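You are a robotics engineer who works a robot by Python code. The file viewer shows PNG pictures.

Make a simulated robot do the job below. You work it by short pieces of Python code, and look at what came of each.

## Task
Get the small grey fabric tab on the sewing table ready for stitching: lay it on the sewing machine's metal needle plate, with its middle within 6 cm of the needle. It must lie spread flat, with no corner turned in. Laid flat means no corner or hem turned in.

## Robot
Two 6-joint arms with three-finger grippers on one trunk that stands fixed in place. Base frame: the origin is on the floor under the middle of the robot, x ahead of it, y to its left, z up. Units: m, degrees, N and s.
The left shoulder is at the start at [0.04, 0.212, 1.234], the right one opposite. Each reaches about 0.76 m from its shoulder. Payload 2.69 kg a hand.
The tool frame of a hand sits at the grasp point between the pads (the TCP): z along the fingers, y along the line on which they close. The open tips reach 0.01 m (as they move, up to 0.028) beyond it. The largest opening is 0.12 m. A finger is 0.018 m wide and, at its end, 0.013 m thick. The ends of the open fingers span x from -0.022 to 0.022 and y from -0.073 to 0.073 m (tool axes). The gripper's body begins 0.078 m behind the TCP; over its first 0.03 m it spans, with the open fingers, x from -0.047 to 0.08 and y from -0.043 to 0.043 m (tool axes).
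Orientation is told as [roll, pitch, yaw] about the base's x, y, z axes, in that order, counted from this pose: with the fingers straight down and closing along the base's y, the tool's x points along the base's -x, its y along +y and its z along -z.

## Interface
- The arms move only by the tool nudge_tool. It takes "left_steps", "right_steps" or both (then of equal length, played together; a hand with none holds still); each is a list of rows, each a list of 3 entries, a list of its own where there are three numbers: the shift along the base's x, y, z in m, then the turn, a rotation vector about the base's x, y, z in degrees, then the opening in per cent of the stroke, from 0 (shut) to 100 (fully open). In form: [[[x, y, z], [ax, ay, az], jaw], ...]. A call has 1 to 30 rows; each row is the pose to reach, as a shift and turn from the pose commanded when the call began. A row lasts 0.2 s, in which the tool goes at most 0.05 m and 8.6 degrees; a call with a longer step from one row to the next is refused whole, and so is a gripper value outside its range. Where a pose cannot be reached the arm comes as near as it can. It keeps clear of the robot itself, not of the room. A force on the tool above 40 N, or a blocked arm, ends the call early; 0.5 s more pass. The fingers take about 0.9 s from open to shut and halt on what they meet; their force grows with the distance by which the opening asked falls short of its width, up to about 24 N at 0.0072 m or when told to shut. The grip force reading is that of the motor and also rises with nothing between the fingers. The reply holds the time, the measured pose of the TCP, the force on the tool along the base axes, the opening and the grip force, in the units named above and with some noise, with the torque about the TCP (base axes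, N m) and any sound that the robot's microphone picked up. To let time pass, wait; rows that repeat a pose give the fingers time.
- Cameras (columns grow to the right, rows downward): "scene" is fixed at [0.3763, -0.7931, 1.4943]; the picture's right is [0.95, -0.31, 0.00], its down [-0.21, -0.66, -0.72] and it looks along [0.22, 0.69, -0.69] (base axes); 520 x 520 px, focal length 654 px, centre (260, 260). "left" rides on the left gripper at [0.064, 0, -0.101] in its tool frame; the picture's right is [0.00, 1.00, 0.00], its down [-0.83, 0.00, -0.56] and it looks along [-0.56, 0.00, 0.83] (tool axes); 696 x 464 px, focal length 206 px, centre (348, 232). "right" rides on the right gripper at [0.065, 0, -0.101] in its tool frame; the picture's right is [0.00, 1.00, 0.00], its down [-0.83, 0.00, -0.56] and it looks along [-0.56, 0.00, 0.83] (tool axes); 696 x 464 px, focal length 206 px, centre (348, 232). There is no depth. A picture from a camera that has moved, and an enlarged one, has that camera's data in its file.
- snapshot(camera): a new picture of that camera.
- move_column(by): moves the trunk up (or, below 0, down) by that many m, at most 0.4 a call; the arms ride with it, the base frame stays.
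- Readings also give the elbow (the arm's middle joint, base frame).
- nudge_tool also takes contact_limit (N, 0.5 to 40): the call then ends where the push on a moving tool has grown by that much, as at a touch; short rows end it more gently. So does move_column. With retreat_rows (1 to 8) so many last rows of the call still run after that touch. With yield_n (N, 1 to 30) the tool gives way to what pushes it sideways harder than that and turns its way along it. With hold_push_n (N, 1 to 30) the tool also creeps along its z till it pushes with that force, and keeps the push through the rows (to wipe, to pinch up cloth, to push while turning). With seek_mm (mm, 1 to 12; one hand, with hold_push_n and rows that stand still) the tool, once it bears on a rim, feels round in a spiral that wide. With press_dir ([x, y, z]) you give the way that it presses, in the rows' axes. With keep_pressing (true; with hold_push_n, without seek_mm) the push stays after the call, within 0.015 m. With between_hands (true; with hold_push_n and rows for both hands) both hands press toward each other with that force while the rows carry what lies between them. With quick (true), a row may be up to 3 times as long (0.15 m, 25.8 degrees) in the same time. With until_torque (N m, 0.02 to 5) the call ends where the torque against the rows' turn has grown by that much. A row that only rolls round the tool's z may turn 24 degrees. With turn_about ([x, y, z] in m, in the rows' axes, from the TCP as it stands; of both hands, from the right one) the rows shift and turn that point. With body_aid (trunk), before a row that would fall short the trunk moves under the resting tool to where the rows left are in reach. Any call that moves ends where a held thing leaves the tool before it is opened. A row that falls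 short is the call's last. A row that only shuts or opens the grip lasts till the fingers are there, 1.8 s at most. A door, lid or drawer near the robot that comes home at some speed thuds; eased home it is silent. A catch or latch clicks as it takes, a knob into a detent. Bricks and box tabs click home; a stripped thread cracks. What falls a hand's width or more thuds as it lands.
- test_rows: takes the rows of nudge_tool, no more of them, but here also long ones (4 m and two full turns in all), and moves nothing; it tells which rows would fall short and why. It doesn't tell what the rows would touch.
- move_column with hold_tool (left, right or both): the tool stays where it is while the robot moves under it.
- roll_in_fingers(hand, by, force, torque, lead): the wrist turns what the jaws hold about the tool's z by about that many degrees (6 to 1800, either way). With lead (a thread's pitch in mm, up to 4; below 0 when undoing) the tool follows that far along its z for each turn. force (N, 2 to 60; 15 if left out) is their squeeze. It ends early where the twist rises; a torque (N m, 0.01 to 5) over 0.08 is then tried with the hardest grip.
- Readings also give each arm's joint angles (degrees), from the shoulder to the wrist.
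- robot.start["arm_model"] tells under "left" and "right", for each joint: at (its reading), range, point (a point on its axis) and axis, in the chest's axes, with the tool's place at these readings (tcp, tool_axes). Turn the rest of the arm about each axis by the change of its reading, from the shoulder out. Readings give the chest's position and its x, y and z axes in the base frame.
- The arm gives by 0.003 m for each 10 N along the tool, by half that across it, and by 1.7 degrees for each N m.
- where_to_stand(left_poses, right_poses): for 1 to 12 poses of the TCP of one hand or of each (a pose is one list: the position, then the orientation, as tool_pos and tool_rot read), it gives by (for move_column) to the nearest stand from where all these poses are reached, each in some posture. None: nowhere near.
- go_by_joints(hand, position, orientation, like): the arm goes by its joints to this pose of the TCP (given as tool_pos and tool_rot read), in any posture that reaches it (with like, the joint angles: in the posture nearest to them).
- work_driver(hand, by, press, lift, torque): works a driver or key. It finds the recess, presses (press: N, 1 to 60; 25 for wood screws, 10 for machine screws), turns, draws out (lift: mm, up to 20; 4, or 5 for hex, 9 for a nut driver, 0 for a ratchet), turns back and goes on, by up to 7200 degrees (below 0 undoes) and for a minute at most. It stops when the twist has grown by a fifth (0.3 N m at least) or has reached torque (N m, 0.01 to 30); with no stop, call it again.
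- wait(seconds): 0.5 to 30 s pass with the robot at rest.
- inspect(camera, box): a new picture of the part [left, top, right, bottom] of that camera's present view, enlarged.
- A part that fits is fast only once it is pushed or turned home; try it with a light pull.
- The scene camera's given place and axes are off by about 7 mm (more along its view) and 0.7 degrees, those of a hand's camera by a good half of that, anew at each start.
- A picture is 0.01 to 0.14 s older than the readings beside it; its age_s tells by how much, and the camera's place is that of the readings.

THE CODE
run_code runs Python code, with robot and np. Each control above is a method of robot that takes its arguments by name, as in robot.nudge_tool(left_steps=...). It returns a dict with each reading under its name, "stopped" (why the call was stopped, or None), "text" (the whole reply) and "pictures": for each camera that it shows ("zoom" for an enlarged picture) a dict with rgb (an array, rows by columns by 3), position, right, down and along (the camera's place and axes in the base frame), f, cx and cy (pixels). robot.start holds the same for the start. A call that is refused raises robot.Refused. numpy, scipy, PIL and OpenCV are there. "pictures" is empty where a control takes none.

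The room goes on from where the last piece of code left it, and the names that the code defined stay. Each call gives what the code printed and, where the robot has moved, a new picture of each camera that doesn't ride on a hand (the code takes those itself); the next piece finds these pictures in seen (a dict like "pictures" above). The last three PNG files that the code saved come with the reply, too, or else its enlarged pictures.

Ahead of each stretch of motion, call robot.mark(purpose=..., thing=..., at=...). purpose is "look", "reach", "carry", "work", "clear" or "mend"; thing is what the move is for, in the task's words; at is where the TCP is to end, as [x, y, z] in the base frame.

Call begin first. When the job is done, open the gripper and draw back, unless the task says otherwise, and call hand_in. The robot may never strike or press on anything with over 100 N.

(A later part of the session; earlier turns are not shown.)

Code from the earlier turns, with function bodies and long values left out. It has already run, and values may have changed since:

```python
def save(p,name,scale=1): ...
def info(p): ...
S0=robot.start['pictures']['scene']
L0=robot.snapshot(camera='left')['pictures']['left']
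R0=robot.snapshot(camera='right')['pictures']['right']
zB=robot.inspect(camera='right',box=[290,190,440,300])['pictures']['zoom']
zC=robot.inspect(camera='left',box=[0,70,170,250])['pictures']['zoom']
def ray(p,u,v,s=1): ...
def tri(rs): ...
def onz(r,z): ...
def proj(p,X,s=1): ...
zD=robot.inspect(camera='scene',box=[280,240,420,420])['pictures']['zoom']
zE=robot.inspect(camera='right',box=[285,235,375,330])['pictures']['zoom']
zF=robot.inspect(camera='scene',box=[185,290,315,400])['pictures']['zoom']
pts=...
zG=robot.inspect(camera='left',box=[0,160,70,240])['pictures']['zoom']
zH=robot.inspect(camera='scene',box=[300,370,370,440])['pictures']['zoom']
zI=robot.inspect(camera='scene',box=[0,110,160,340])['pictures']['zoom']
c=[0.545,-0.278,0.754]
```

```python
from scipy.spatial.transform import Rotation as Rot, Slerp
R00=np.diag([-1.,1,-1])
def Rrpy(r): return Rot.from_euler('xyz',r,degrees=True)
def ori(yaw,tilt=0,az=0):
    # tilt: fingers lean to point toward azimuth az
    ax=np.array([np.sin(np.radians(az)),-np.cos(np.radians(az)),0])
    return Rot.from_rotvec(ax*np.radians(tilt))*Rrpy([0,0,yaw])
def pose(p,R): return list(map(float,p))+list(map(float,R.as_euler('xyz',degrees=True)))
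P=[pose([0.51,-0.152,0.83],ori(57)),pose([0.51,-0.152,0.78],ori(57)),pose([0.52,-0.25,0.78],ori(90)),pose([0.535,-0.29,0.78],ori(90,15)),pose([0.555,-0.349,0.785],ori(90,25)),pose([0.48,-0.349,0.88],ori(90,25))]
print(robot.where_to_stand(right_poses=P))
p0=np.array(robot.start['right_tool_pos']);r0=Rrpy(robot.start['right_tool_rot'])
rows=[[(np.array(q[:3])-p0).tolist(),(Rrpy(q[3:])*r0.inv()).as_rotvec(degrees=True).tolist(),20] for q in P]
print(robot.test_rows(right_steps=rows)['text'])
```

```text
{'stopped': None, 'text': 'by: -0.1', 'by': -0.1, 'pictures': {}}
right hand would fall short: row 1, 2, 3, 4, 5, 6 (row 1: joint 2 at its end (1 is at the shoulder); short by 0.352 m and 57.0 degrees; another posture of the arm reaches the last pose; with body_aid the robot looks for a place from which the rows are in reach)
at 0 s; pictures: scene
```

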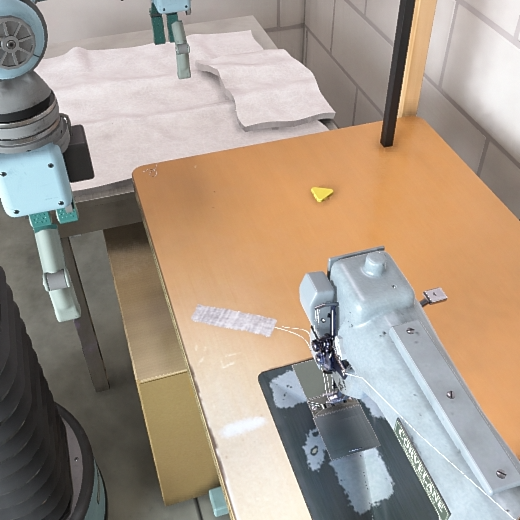

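```python
from scipy.optimize import least_squares
AM=robot.start['arm_model']
def fk(hand,q,chest,full=False):
    m=AM[hand];R=np.eye(3);t=np.zeros(3);pts=[]
    for i in range(7):
        a=np.array(m['axis'][i]);p=np.array(m['point'][i]);pts.append(R@p+t+chest)
        if np.linalg.norm(a)<.5: continue
        Ri=Rot.from_rotvec(a/np.linalg.norm(a)*np.radians(q[i]-m['at'][i])).as_matrix()
        t=t+R@(p-Ri@p);R=R@Ri
    T=R@np.array(m['tcp'])+t+chest;A=R@np.array(m['tool_axes']).T
    return (T,A,pts) if full else (T,A)
idx=[0,1,3,4,5,6]
def ik(hand,p,R,chest,q0):
    rg=np.array(AM[hand]['range'])[idx];At=R.as_matrix()@R00
    def f(x):
        q=np.zeros(7);q[idx]=x;T,A=fk(hand,q,chest)
        return np.r_[T-p,0.2*Rot.from_matrix(A@At.T).as_rotvec()]
    s=least_squares(f,np.clip(np.array(q0)[idx],rg[:,0]+.01,rg[:,1]-.01),bounds=(rg[:,0],rg[:,1]),max_nfev=60,x_scale=50)
    q=np.zeros(7);q[idx]=s.x
    return q,np.linalg.norm(s.fun)
def allik(hand,p,R,chest,n=25):
    rg=np.array(AM[hand]['range']);rs=np.random.RandomState(0);out=[]
    for k in range(n):
        q,e=ik(hand,p,R,chest,rs.uniform(rg[:,0],rg[:,1]))
        if e<1e-3 and not any(np.abs(q-o).max()<3 for o in out): out.append(q)
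    return out
ch0=np.array(robot.start['chest position'])
np.set_printoptions(suppress=True,precision=4,linewidth=160)
for by in [-0.05,-0.12,-0.2]:
    ch=ch0+[0,0,by]
    for hand in ['right','left']:
        for q in allik(hand,np.array(P[0][:3]),Rrpy(P[0][3:]),ch,14):
            print(by,hand)
            for pp in P:
                q,e=ik(hand,np.array(pp[:3]),Rrpy(pp[3:]),ch,q); print('   ',np.round(q),round(e,3),np.round(fk(hand,q,ch,True)[2][3],2))
```

```text
-0.05 right
    [  48.   -8.    0.   59.   -5. -107.  -53.] 0.0 [ 0.27 -0.17  1.01]
    [ 46.  -7.   0.  49.  -5. -96. -52.] 0.0 [ 0.27 -0.17  1.  ]
    [ 49.   4.   0.  44.   3. -93. -93.] 0.0 [ 0.28 -0.24  1.01]
    [ 38.  11.   0.  63.  10. -86. -95.] 0.0 [ 0.24 -0.27  0.97]
    [ 36.  19.   0.  62.  19. -74. -99.] 0.0 [ 0.23 -0.31  0.97]
    [ 25.  29.   0. 100.  30. -99. -85.] 0.0 [ 0.18 -0.36  0.97]
at 0 s; pictures: none, as the robot has not moved
```

```python
qs=np.array(robot.start['right_joint angles'])
for by in [0,-0.04,-0.07]:
  ch=ch0+[0,0,by]
  for p in [[0.50,-0.152,0.86],[0.48,-0.17,0.88],[0.45,-0.2,0.9]]:
    q,e=ik('right',np.array(p),ori(57),ch,[48,-8,0,59,-5,-107,-53]);print(by,p,np.round(q),round(e,4))
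ch=ch0
q,e=ik('right',np.array([0.50,-0.152,0.87]),ori(57),ch,[48,-8,0,59,-5,-107,-53])
for s in np.linspace(0,1,11):
    T,A,pts=fk('right',qs+(q-qs)*s,ch,True);print(round(s,1),T,A[:,2],'wrist',pts[5],'elbow',pts[3])
```

```text
0 [0.5, -0.152, 0.86] [  44.   -8.    0.   61.   -6. -105.  -53.] 0.0
0 [0.48, -0.17, 0.88] [  40.   -6.    0.   73.   -5. -114.  -55.] 0.0
0 [0.45, -0.2, 0.9] [  35.   -2.    0.   84.   -3. -115.  -57.] 0.0301
-0.04 [0.5, -0.152, 0.86] [  46.   -8.    0.   66.   -6. -113.  -53.] 0.0
-0.04 [0.48, -0.17, 0.88] [  44.   -7.    0.   72.   -6. -115.  -55.] 0.0216
-0.04 [0.45, -0.2, 0.9] [  37.   -3.    0.   86.   -4. -115.  -57.] 0.0569
-0.07 [0.5, -0.152, 0.86] [  50.   -9.    0.   65.   -6. -115.  -53.] 0.0101
-0.07 [0.48, -0.17, 0.88] [  50.   -7.    0.   66.   -6. -115.  -54.] 0.0396
-0.07 [0.45, -0.2, 0.9] [  37.   -6.    0.   89.  -10. -115.  -59.] 0.0759
0.0 [ 0.3348 -0.3224  1.0861] [ 0.003   0.0029 -1.    ] wrist [ 0.3341 -0.3231  1.3065] elbow [ 0.1511 -0.3729  1.4542]
0.1 [ 0.3624 -0.3774  1.0993] [ 0.162   0.0158 -0.9867] wrist [ 0.3267 -0.381   1.3168] elbow [ 0.1133 -0.4325  1.4149]
0.2 [ 0.3818 -0.4347  1.0972] [ 0.2981  0.0014 -0.9546] wrist [ 0.316  -0.4351  1.3076] elbow [ 0.0842 -0.476   1.3566]
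0.3 [ 0.395  -0.4853  1.0762] [ 0.3922 -0.0296 -0.9194] wrist [ 0.3086 -0.4788  1.2789] elbow [ 0.0692 -0.5005  1.2856]
0.4 [ 0.4063 -0.519   1.0362] [ 0.4354 -0.0611 -0.8982] wrist [ 0.3103 -0.5057  1.2341] elbow [ 0.0711 -0.504   1.21  ]
0.5 [ 0.42   -0.5266  0.982 ] [ 0.4289 -0.0756 -0.9002] wrist [ 0.3254 -0.5101  1.1804] elbow [ 0.0899 -0.4863  1.1384]
0.6 [ 0.4387 -0.5019  0.9238] [ 0.3806 -0.0628 -0.9226] wrist [ 0.3548 -0.4882  1.1272] elbow [ 0.1226 -0.4488  1.0788]
0.7 [ 0.4616 -0.4444  0.8742] [ 0.3004 -0.0266 -0.9535] wrist [ 0.3953 -0.4386  1.0844] elbow [ 0.1638 -0.3941  1.0375]
0.8 [ 0.4838 -0.3595  0.8449] [ 0.1989  0.014  -0.9799] wrist [ 0.44   -0.3627  1.0609] elbow [ 0.2062 -0.3262  1.0183]
0.9 [ 0.4988 -0.2579  0.8431] [ 0.0912  0.0311 -0.9954] wrist [ 0.4787 -0.2649  1.0625] elbow [ 0.2422 -0.25    1.0221]
1.0 [ 0.5   -0.152  0.87 ] [-0.  0. -1.] wrist [ 0.5    -0.1521  1.0904] elbow [ 0.2644 -0.171   1.0464]
at 0 s; pictures: none, as the robot has not moved
```

```python
robot.mark(purpose='reach',thing='grey fabric tab',at=[0.515,-0.155,0.782])
try:
    r=robot.go_by_joints(hand='right',position=[0.505,-0.157,0.885],orientation=[0,0,57],like=[44,-8,0,61,-6,-105,-53])
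    print(r['text'])
    R1=robot.snapshot(camera='right')['pictures']['right'];save(R1,'a.png',1.5)
    L1=robot.snapshot(camera='left')['pictures']['left'];save(L1,'b.png',1.5)
except robot.Refused as e: print('refused',e)
```

```text
time_s: 3.9
left_tool_pos: [0.5518, 0.2118, 1.0018]
left_tool_rot: [0.0, 0.0, -0.1]
left_wrist_force: [0.0, -0.5, -0.2]
left_torque: [0.02, 0.0, -0.02]
left_grip_width: 0.1201
left_gripper_force: 0.0
left_joint angles: [68.3, -0.1, 0.0, 45.8, -0.1, -114.0, 0.0]
left_elbow: [0.3214, 0.2091, 1.1508]
right_tool_pos: [0.5052, -0.1572, 0.8842]
right_tool_rot: [0.1, 0.2, 56.9]
right_wrist_force: [0.6, 1.3, -0.2]
right_torque: [0.01, -0.01, 0.07]
right_grip_width: 0.1203
right_gripper_force: 0.1
right_joint angles: [47.0, -7.4, 0.0, 61.5, -5.4, -108.9, -53.2]
right_elbow: [0.2722, -0.1737, 1.0555]
trunk travel left (down, up): [-0.361, 0.136]
chest position: [0.0012, 0.0004, 1.2334]
chest axes: [[1.0, 0.0, -0.0003], [0.0, 1.0, -0.0003], [0.0003, 0.0003, 1.0]]
at 4 s; pictures: scene, a.png, b.png
```

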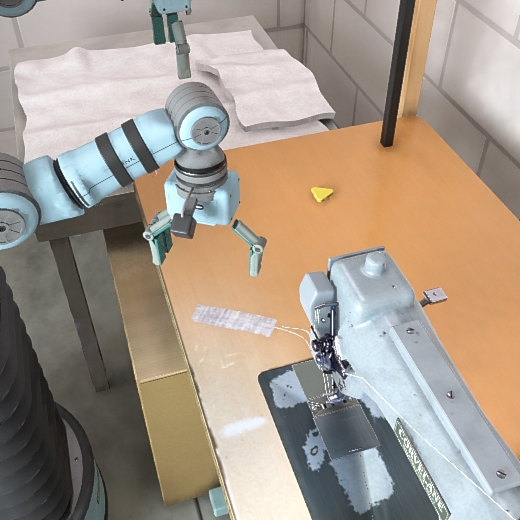

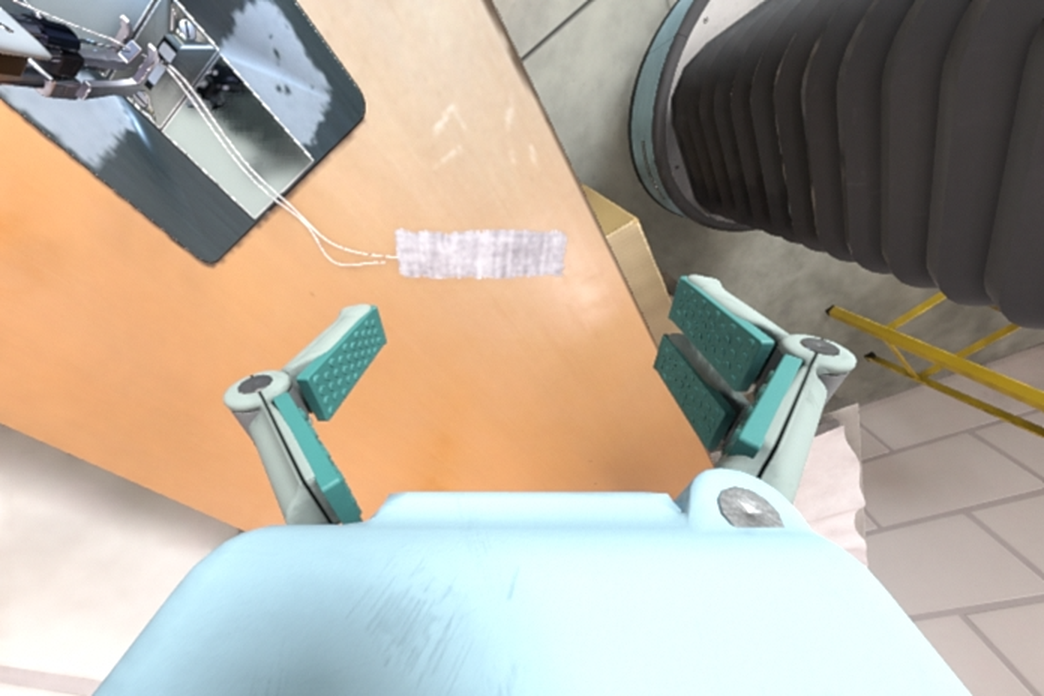

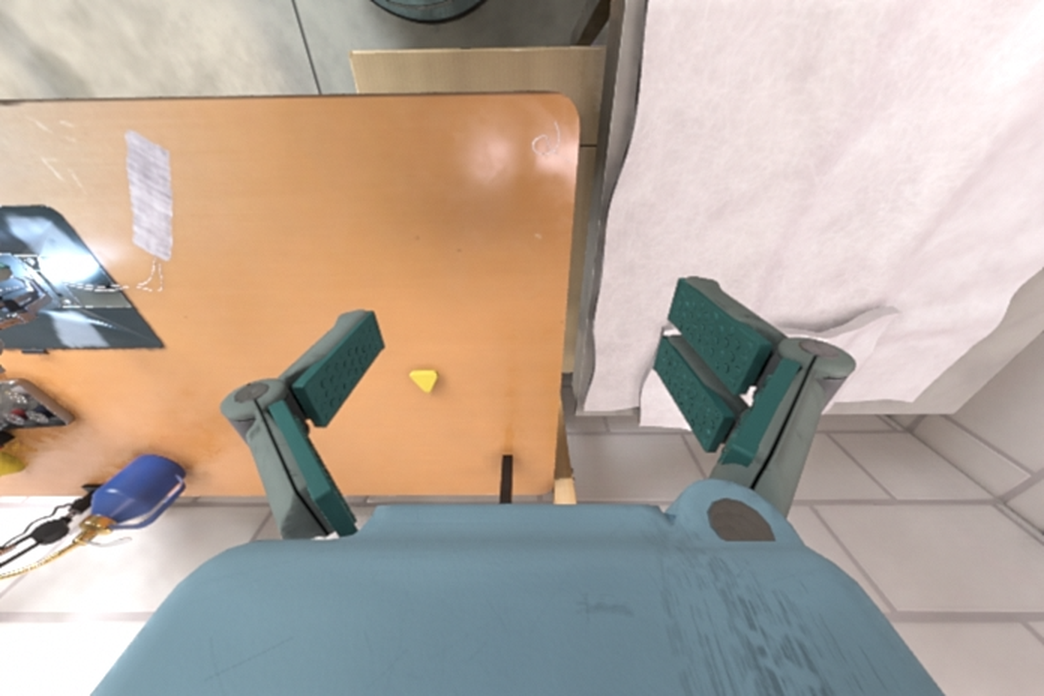

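```python
for k,(u,v) in {'far-y':(395,229),'far+y':(399,277),'near-y':(567,232),'near+y':(564,275)}.items(): print(k,onz(ray(R1,u,v,1.5),.755))
print(tri([ray(R1,313,160,1.5),ray(zB,558,349,1.6),ray(zC,250,414,1.6)]))
a=robot.inspect(camera='right',box=[0,0,255,185])['pictures']['zoom'];save(a,'a.png',2); zJ=a
b=robot.inspect(camera='scene',box=[130,140,280,290])['pictures']['zoom'];save(b,'b.png',2); zK=b
c=robot.inspect(camera='right',box=[240,120,400,220])['pictures']['zoom'];save(c,'c.png',2); zL=c
```

```text
far-y [ 0.5743 -0.2166  0.755 ]
far+y [ 0.5978 -0.1894  0.755 ]
near-y [ 0.4722 -0.1482  0.755 ]
near+y [ 0.4893 -0.1211  0.755 ]
(array([ 0.5908, -0.2753,  0.7534]), [0.0024, 0.0016, 0.001])
at 4 s; pictures: a.png, b.png, c.png
```

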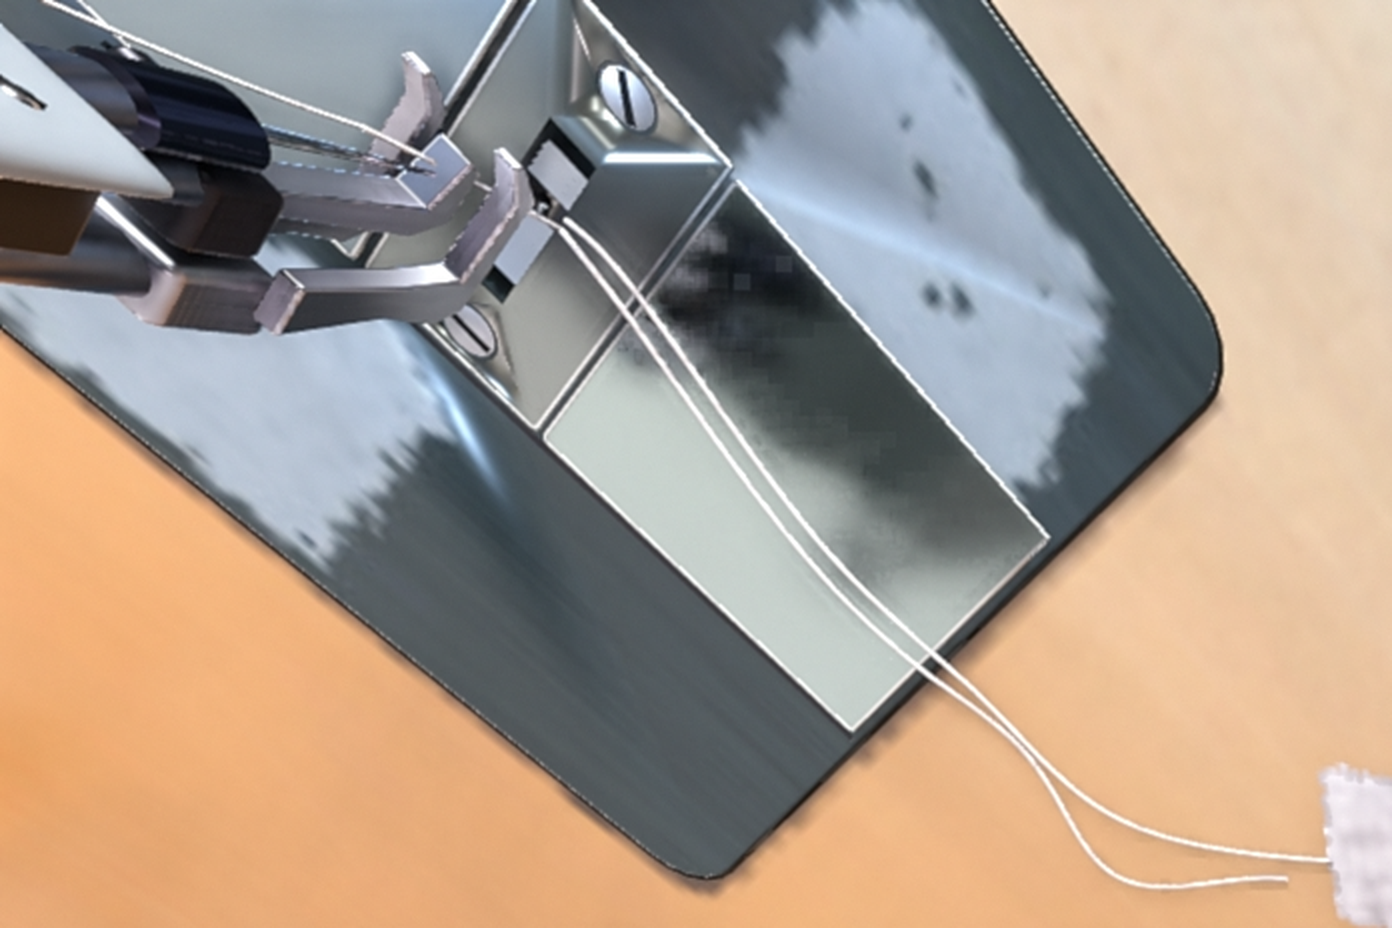

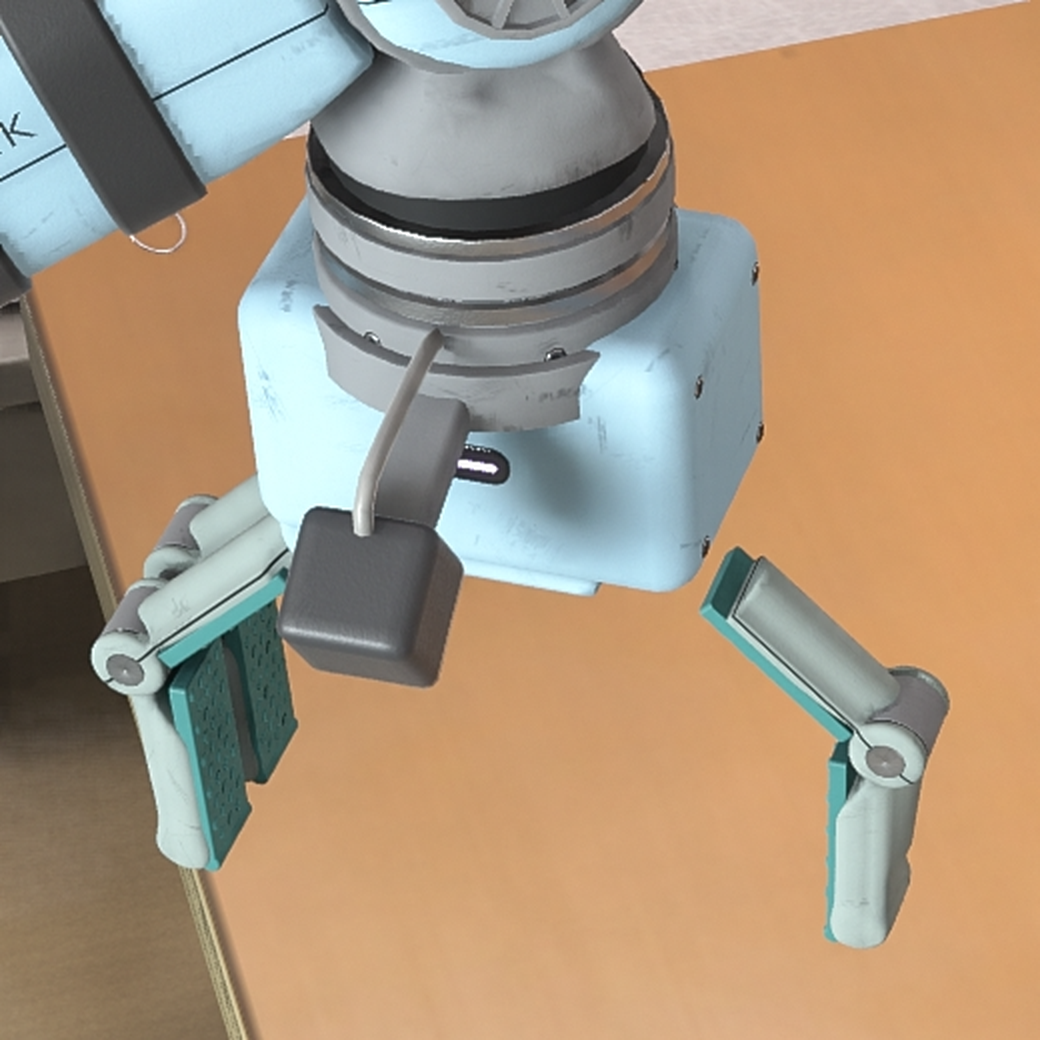

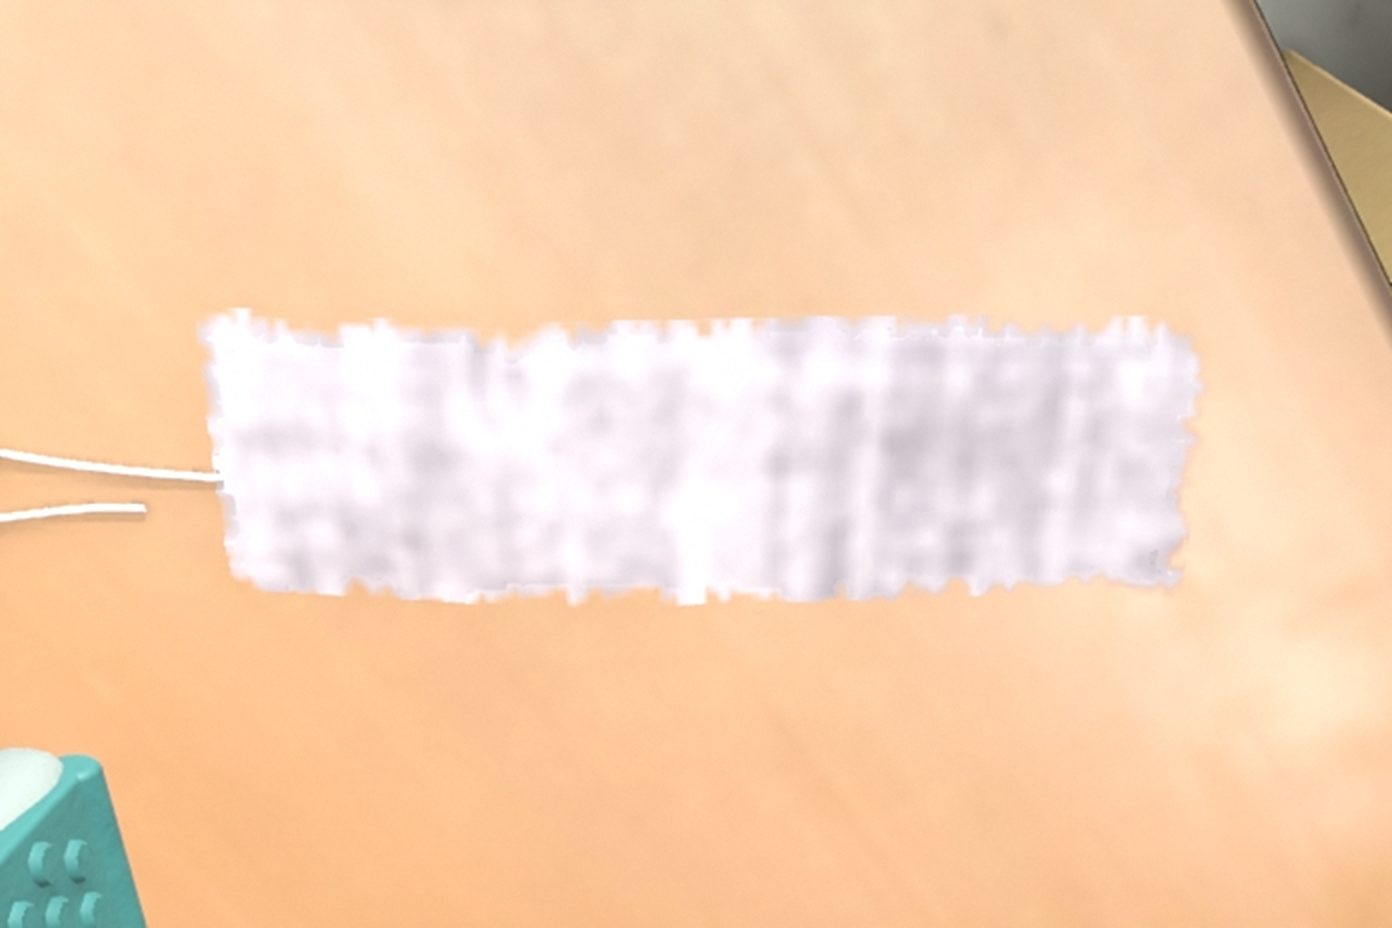

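```python
def brief(r):
    print({k:r[k] for k in r if k.startswith('right') or k in('stopped','time_s','chest position')}); 
    print(r['text'].split('\n')[0][:300], '|', r['text'].split('\n')[-1][:300])
def cur(r): return np.array(r['right_tool_pos']),Rrpy(r['right_tool_rot'])
def ease(n): 
    s=np.arange(1,n+1)/n; return s*s*(3-2*s)
def look(X,hw=70):
    global Rz,Sz,Lz,Rf
    Rf=robot.snapshot(camera='right')['pictures']['right']
    Rz=robot.inspect(camera='right',box=[138,40,468,260])['pictures']['zoom'];save(Rz,'a.png',1.8)
    u,v=proj(S0,X);Sz=robot.inspect(camera='scene',box=[int(u-hw),int(v-hw),int(u+hw),int(v+hw)])['pictures']['zoom'];save(Sz,'b.png',1.8)
    Lf=robot.snapshot(camera='left')['pictures']['left'];u,v=proj(Lf,X);u=max(u,90)
    Lz=robot.inspect(camera='left',box=[int(u-90),int(v-70),int(u+90),int(v+70)])['pictures']['zoom'];save(Lz,'c.png',1.5)
r=robot.move_column(by=-0.05);brief(r)
p,R=cur(r)
d=np.array([0.512,-0.1545,0.792])-p
rows=[[(d*s).tolist(),[0,0,0],float(max(20,100-80*(i+1)/4))] for i,s in enumerate(ease(6))]
r=robot.nudge_tool(right_steps=rows);brief(r)
r=robot.nudge_tool(right_steps=[[[0,0,-0.002*(i+1)],[0,0,0],20] for i in range(11)],contact_limit=2.5);brief(r)
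look([0.536,-0.169,0.755])
```

```text
{'stopped': None, 'time_s': 5.1, 'right_tool_pos': [0.5056, -0.1572, 0.836], 'right_tool_rot': [0.2, 0.0, 56.8], 'right_wrist_force': [-0.3, -0.7, 0.1], 'right_torque': [0.01, -0.01, 0.0], 'right_grip_width': 0.1203, 'right_gripper_force': 0.0, 'right_joint angles': [46.9, -7.3, 0.0, 61.7, -5.2, -109.0, -53.2], 'right_elbow': [0.2758, -0.172, 1.0061], 'chest position': [0.0001, 0.0004, 1.1815]}
time_s: 5.1 | chest axes: [[1.0, 0.0, 0.0], [0.0, 1.0, 0.0], [0.0, 0.0, 1.0]]
{'stopped': None, 'time_s': 6.7, 'right_tool_pos': [0.5117, -0.1535, 0.7907], 'right_tool_rot': [0.1, 0.2, 56.8], 'right_wrist_force': [-0.4, -0.4, 0.6], 'right_torque': [0.05, -0.03, 0.01], 'right_grip_width': 0.0241, 'right_gripper_force': 0.0, 'right_joint angles': [47.3, -7.2, 0.0, 50.3, -5.0, -98.0, -52.2], 'right_elbow': [0.2745, -0.1762, 1.0088], "right joints allow a turn about the tool's z of": [220.0, -120.0], 'chest position': [0.0005, 0.0004, 1.1815]}
time_s: 6.7 | chest axes: [[1.0, 0.0, -0.0003], [0.0, 1.0, 0.0], [0.0003, 0.0, 1.0]]
{'stopped': "stopped in row 3 (right hand): the force on the tool changed by as much as was asked; the commanded pose now lies on the row's line, as far along as the tool got", 'time_s': 7.7, 'right_tool_pos': [0.512, -0.1541, 0.79], 'right_tool_rot': [0.1, 0.2, 56.8], 'right_wrist_force': [-1.1, 0.3, 1.3], 'right_torque': [0.01, 0.04, 0.01], 'right_grip_width': 0.0241, 'right_gripper_force': 0.0, 'right_joint angles': [47.3, -7.1, 0.0, 50.0, -4.9, -97.7, -52.2], 'right_elbow': [0.272, -0.1749, 1.0076], "right joints allow a turn about the tool's z of": [220.0, -120.0], 'chest position': [0.0004, 0.0005, 1.1815]}
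time_s: 7.7 | stopped in row 3 (right hand): the force on the tool changed by as much as was asked; the commanded pose now lies on the row's line, as far along as the tool got
at 8 s; pictures: scene, a.png, b.png, c.png
```

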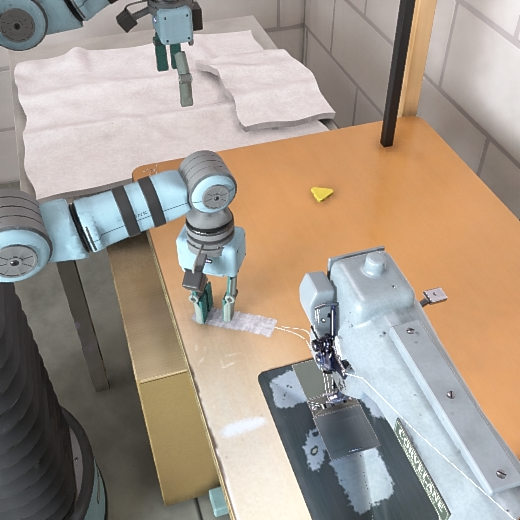

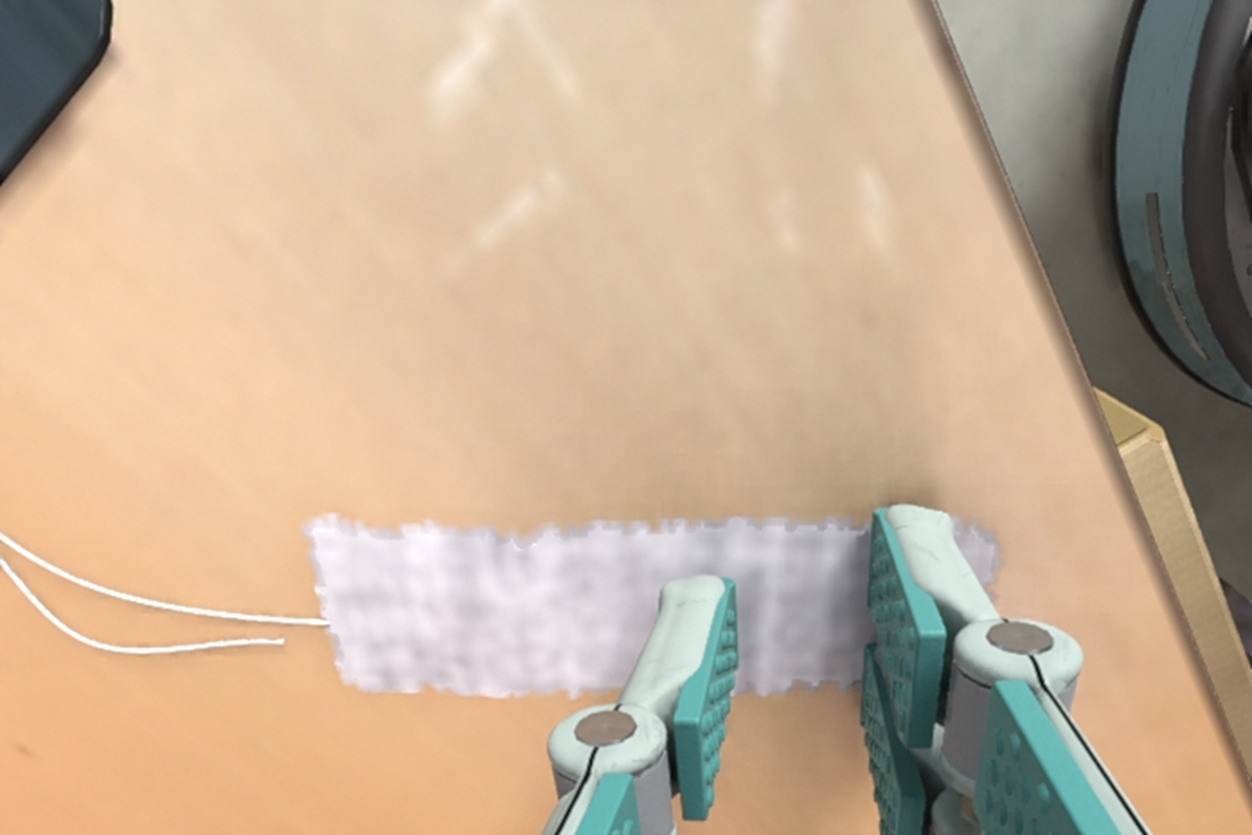

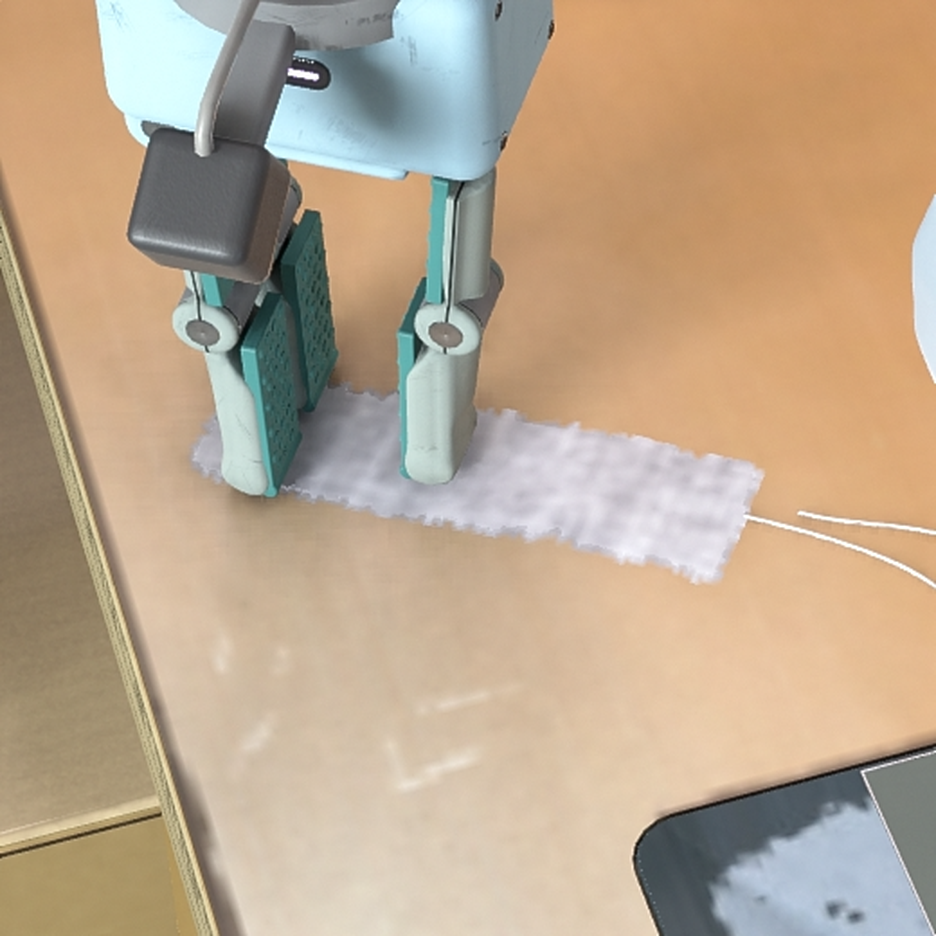

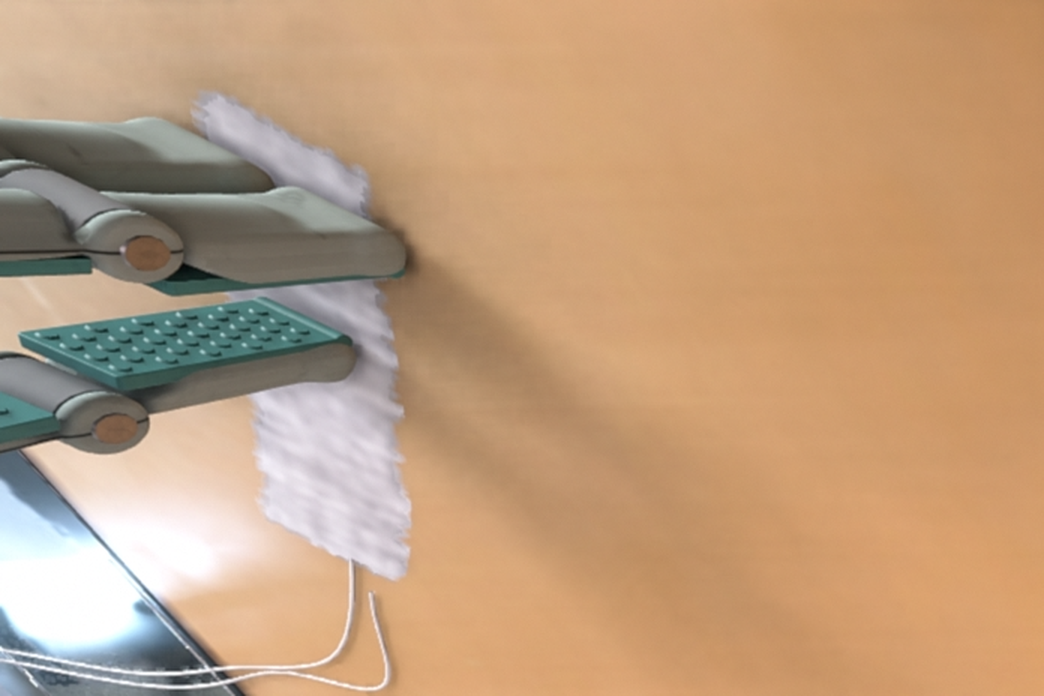

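```python
print('far -y',tri([ray(Rz,308,520,1.8),ray(Sz,713,583,1.8),ray(Lz,262,512,1.5)]))
print('far +y',tri([ray(Rz,343,686,1.8),ray(Sz,765,468,1.8),ray(Lz,405,580,1.5)]))
print('near -y',tri([ray(Rz,996,530,1.8),ray(Sz,190,467,1.8),ray(Lz,195,92,1.5)]))
print('single pad tip -y',tri([ray(Rz,735,580,1.8),ray(Sz,401,474,1.8),ray(Lz,262,297,1.5)]))
print('pair pad tip -y',tri([ray(Rz,874,510,1.8),ray(Sz,276,496,1.8)]))
print('same cam', tri([ray(Rz,308,520,1.8),ray(zL,200,320,2)]),tri([ray(Rz,343,686,1.8),ray(zL,235,585,2)]))
print('same cam', tri([ray(Rz,308,520,1.8),ray(zB,714,320,1.6)]),tri([ray(Rz,996,530,1.8),ray(zB,943,80,1.6)]))
for zz in [.75,.755,.76,.765]:
    print(zz,np.linalg.norm(onz(ray(Rz,312,535,1.8),zz)-onz(ray(Rz,997,548,1.8),zz)),np.linalg.norm(onz(ray(zL,204,340,2),zz)-onz(ray(zL,1198,360,2),zz)),onz(ray(Rz,329,622,1.8),zz),onz(ray(zL,220,478,2),zz))
```

```text
far -y (array([ 0.5773, -0.2161,  0.7538]), [0.002, 0.001, 0.0025])
far +y (array([ 0.5986, -0.1893,  0.7545]), [0.0016, 0.0013, 0.0018])
near -y (array([ 0.476 , -0.1497,  0.7564]), [0.0034, 0.0006, 0.0039])
single pad tip -y (array([ 0.5199, -0.1669,  0.7569]), [0.0032, 0.0002, 0.0034])
pair pad tip -y (array([ 0.4903, -0.1641,  0.7564]), [0.0014, 0.0014])
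same cam (array([ 0.5771, -0.2165,  0.7508]), [0.0002, 0.0002]) (array([ 0.5958, -0.19  ,  0.7557]), [0.0005, 0.0005])
same cam (array([ 0.5757, -0.2165,  0.7552]), [0.0015, 0.0015]) (array([ 0.4728, -0.1526,  0.7636]), [0.0002, 0.0002])
0.75 0.1275211163845648 0.12614252647830018 [ 0.5913 -0.2011  0.75  ] [ 0.5899 -0.2006  0.75  ]
0.755 0.12298944913564637 0.12346547795371837 [ 0.5872 -0.2013  0.755 ] [ 0.5874 -0.2008  0.755 ]
0.76 0.11845778188672795 0.12078842942913642 [ 0.5831 -0.2016  0.76  ] [ 0.5849 -0.201   0.76  ]
0.765 0.1139261146378095 0.11811138090455447 [ 0.5791 -0.2018  0.765 ] [ 0.5823 -0.2012  0.765 ]
at 8 s; pictures: none, as the robot has not moved
```

```python
robot.mark(purpose='carry',thing='grey fabric tab',at=[0.56,-0.349,0.79])
d=np.array([0.009,-0.012,0])
rows=[[[0,0,0],[0,0,0],20]]*4+[[(d*s).tolist(),[0,0,2*s],20] for s in [.15,.4,.7,1]]
r=robot.nudge_tool(right_steps=rows,hold_push_n=3);brief(r);print(r['text'][-500:])
look([0.536,-0.169,0.755])
```

```text
{'stopped': None, 'time_s': 9.8, 'right_tool_pos': [0.5204, -0.1665, 0.7891], 'right_tool_rot': [0.1, 0.0, 58.7], 'right_wrist_force': [0.0, 0.4, 3.2], 'right_torque': [0.01, 0.04, 0.01], 'right_grip_width': 0.0241, 'right_gripper_force': 0.1, 'right_joint angles': [50.1, -5.5, 0.0, 44.6, -3.5, -95.0, -54.8], 'right_elbow': [0.284, -0.1836, 1.0181], "right joints allow a turn about the tool's z of": [220.0, -110.0], 'chest position': [-0.0001, 0.0007, 1.1815]}
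time_s: 9.8 | chest axes: [[1.0, 0.0, 0.0002], [0.0, 1.0, -0.0003], [-0.0002, 0.0003, 1.0]]
-0.1665, 0.7891]
right_tool_rot: [0.1, 0.0, 58.7]
right_wrist_force: [0.0, 0.4, 3.2]
right_torque: [0.01, 0.04, 0.01]
right_grip_width: 0.0241
right_gripper_force: 0.1
right_joint angles: [50.1, -5.5, 0.0, 44.6, -3.5, -95.0, -54.8]
right_elbow: [0.284, -0.1836, 1.0181]
right joints allow a turn about the tool's z of: [220.0, -110.0]
trunk travel left (down, up): [-0.311, 0.187]
chest position: [-0.0001, 0.0007, 1.1815]
chest axes: [[1.0, 0.0, 0.0002], [0.0, 1.0, -0.0003], [-0.0002, 0.0003, 1.0]]
at 10 s; pictures: scene, a.png, b.png, c.png
```

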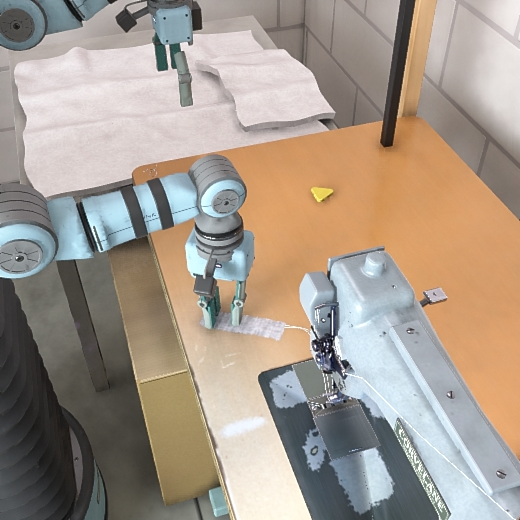

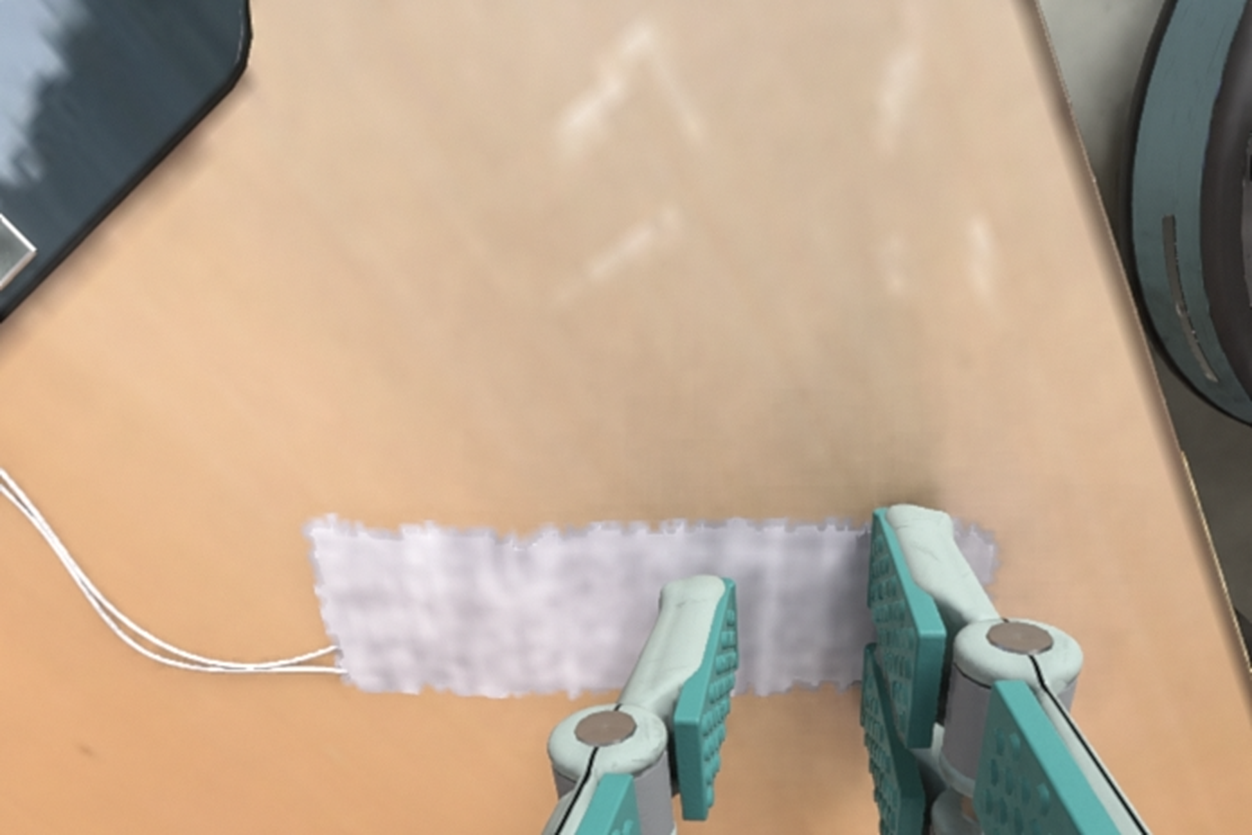

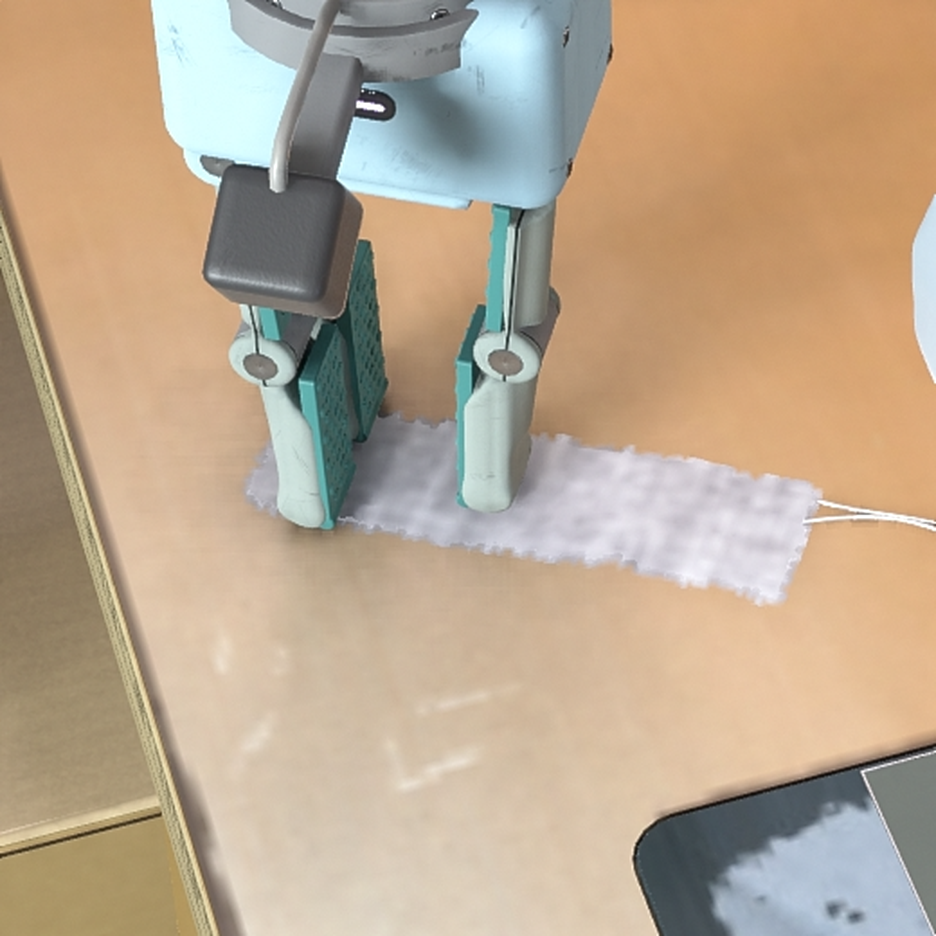

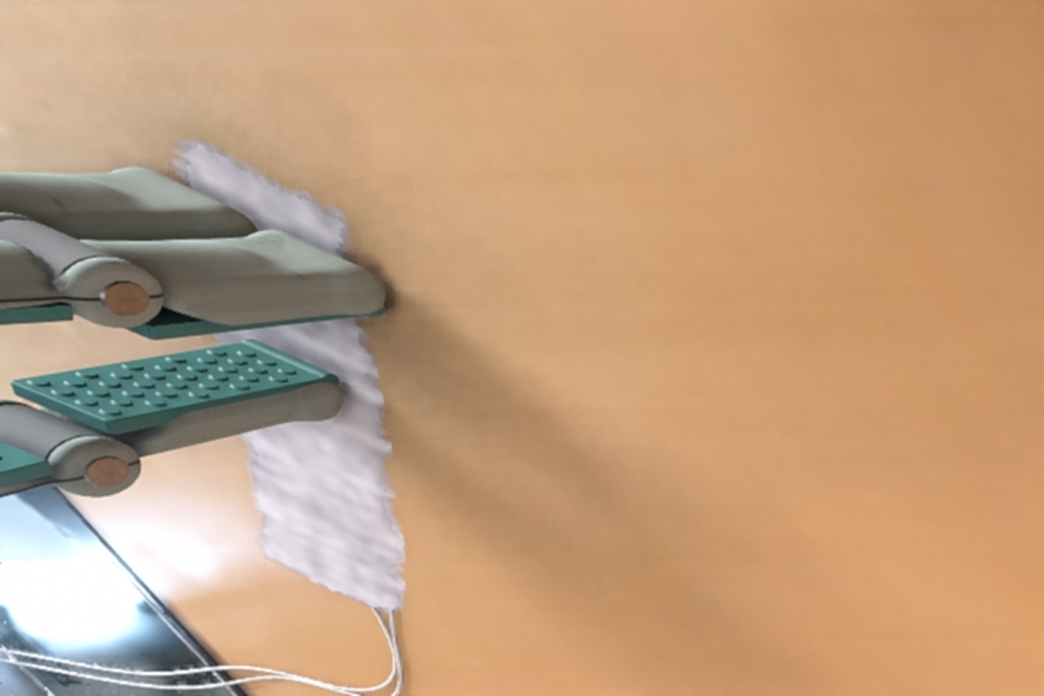

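```python
p,R=cur(r)
n=12;ss=ease(n)
rows=[[[0.004*np.sin(np.pi*s),(-0.273-p[1])*s,0],[0,0,34.3*min(1,s*1.15)],20] for s in ss]
print(robot.test_rows(right_steps=rows)['text'])
r=robot.nudge_tool(right_steps=rows,hold_push_n=3);brief(r)
look([0.565,-0.285,0.755],80)
```

```text
every row is in reach
{'stopped': None, 'time_s': 12.9, 'right_tool_pos': [0.5203, -0.2733, 0.7896], 'right_tool_rot': [0.1, -0.3, 93.2], 'right_wrist_force': [1.0, 0.9, 2.4], 'right_torque': [0.03, 0.01, 0.01], 'right_grip_width': 0.0241, 'right_gripper_force': 0.0, 'right_joint angles': [50.5, 7.3, 0.0, 43.6, 4.9, -94.4, -98.4], 'right_elbow': [0.2842, -0.2497, 1.0195], "right joints allow a turn about the tool's z of": [270.0, -70.0], 'chest position': [-0.0, 0.0007, 1.1815]}
time_s: 12.9 | chest axes: [[1.0, 0.0, 0.0001], [0.0, 1.0, -0.0003], [-0.0001, 0.0003, 1.0]]
at 13 s; pictures: scene, a.png, b.png, c.png
```

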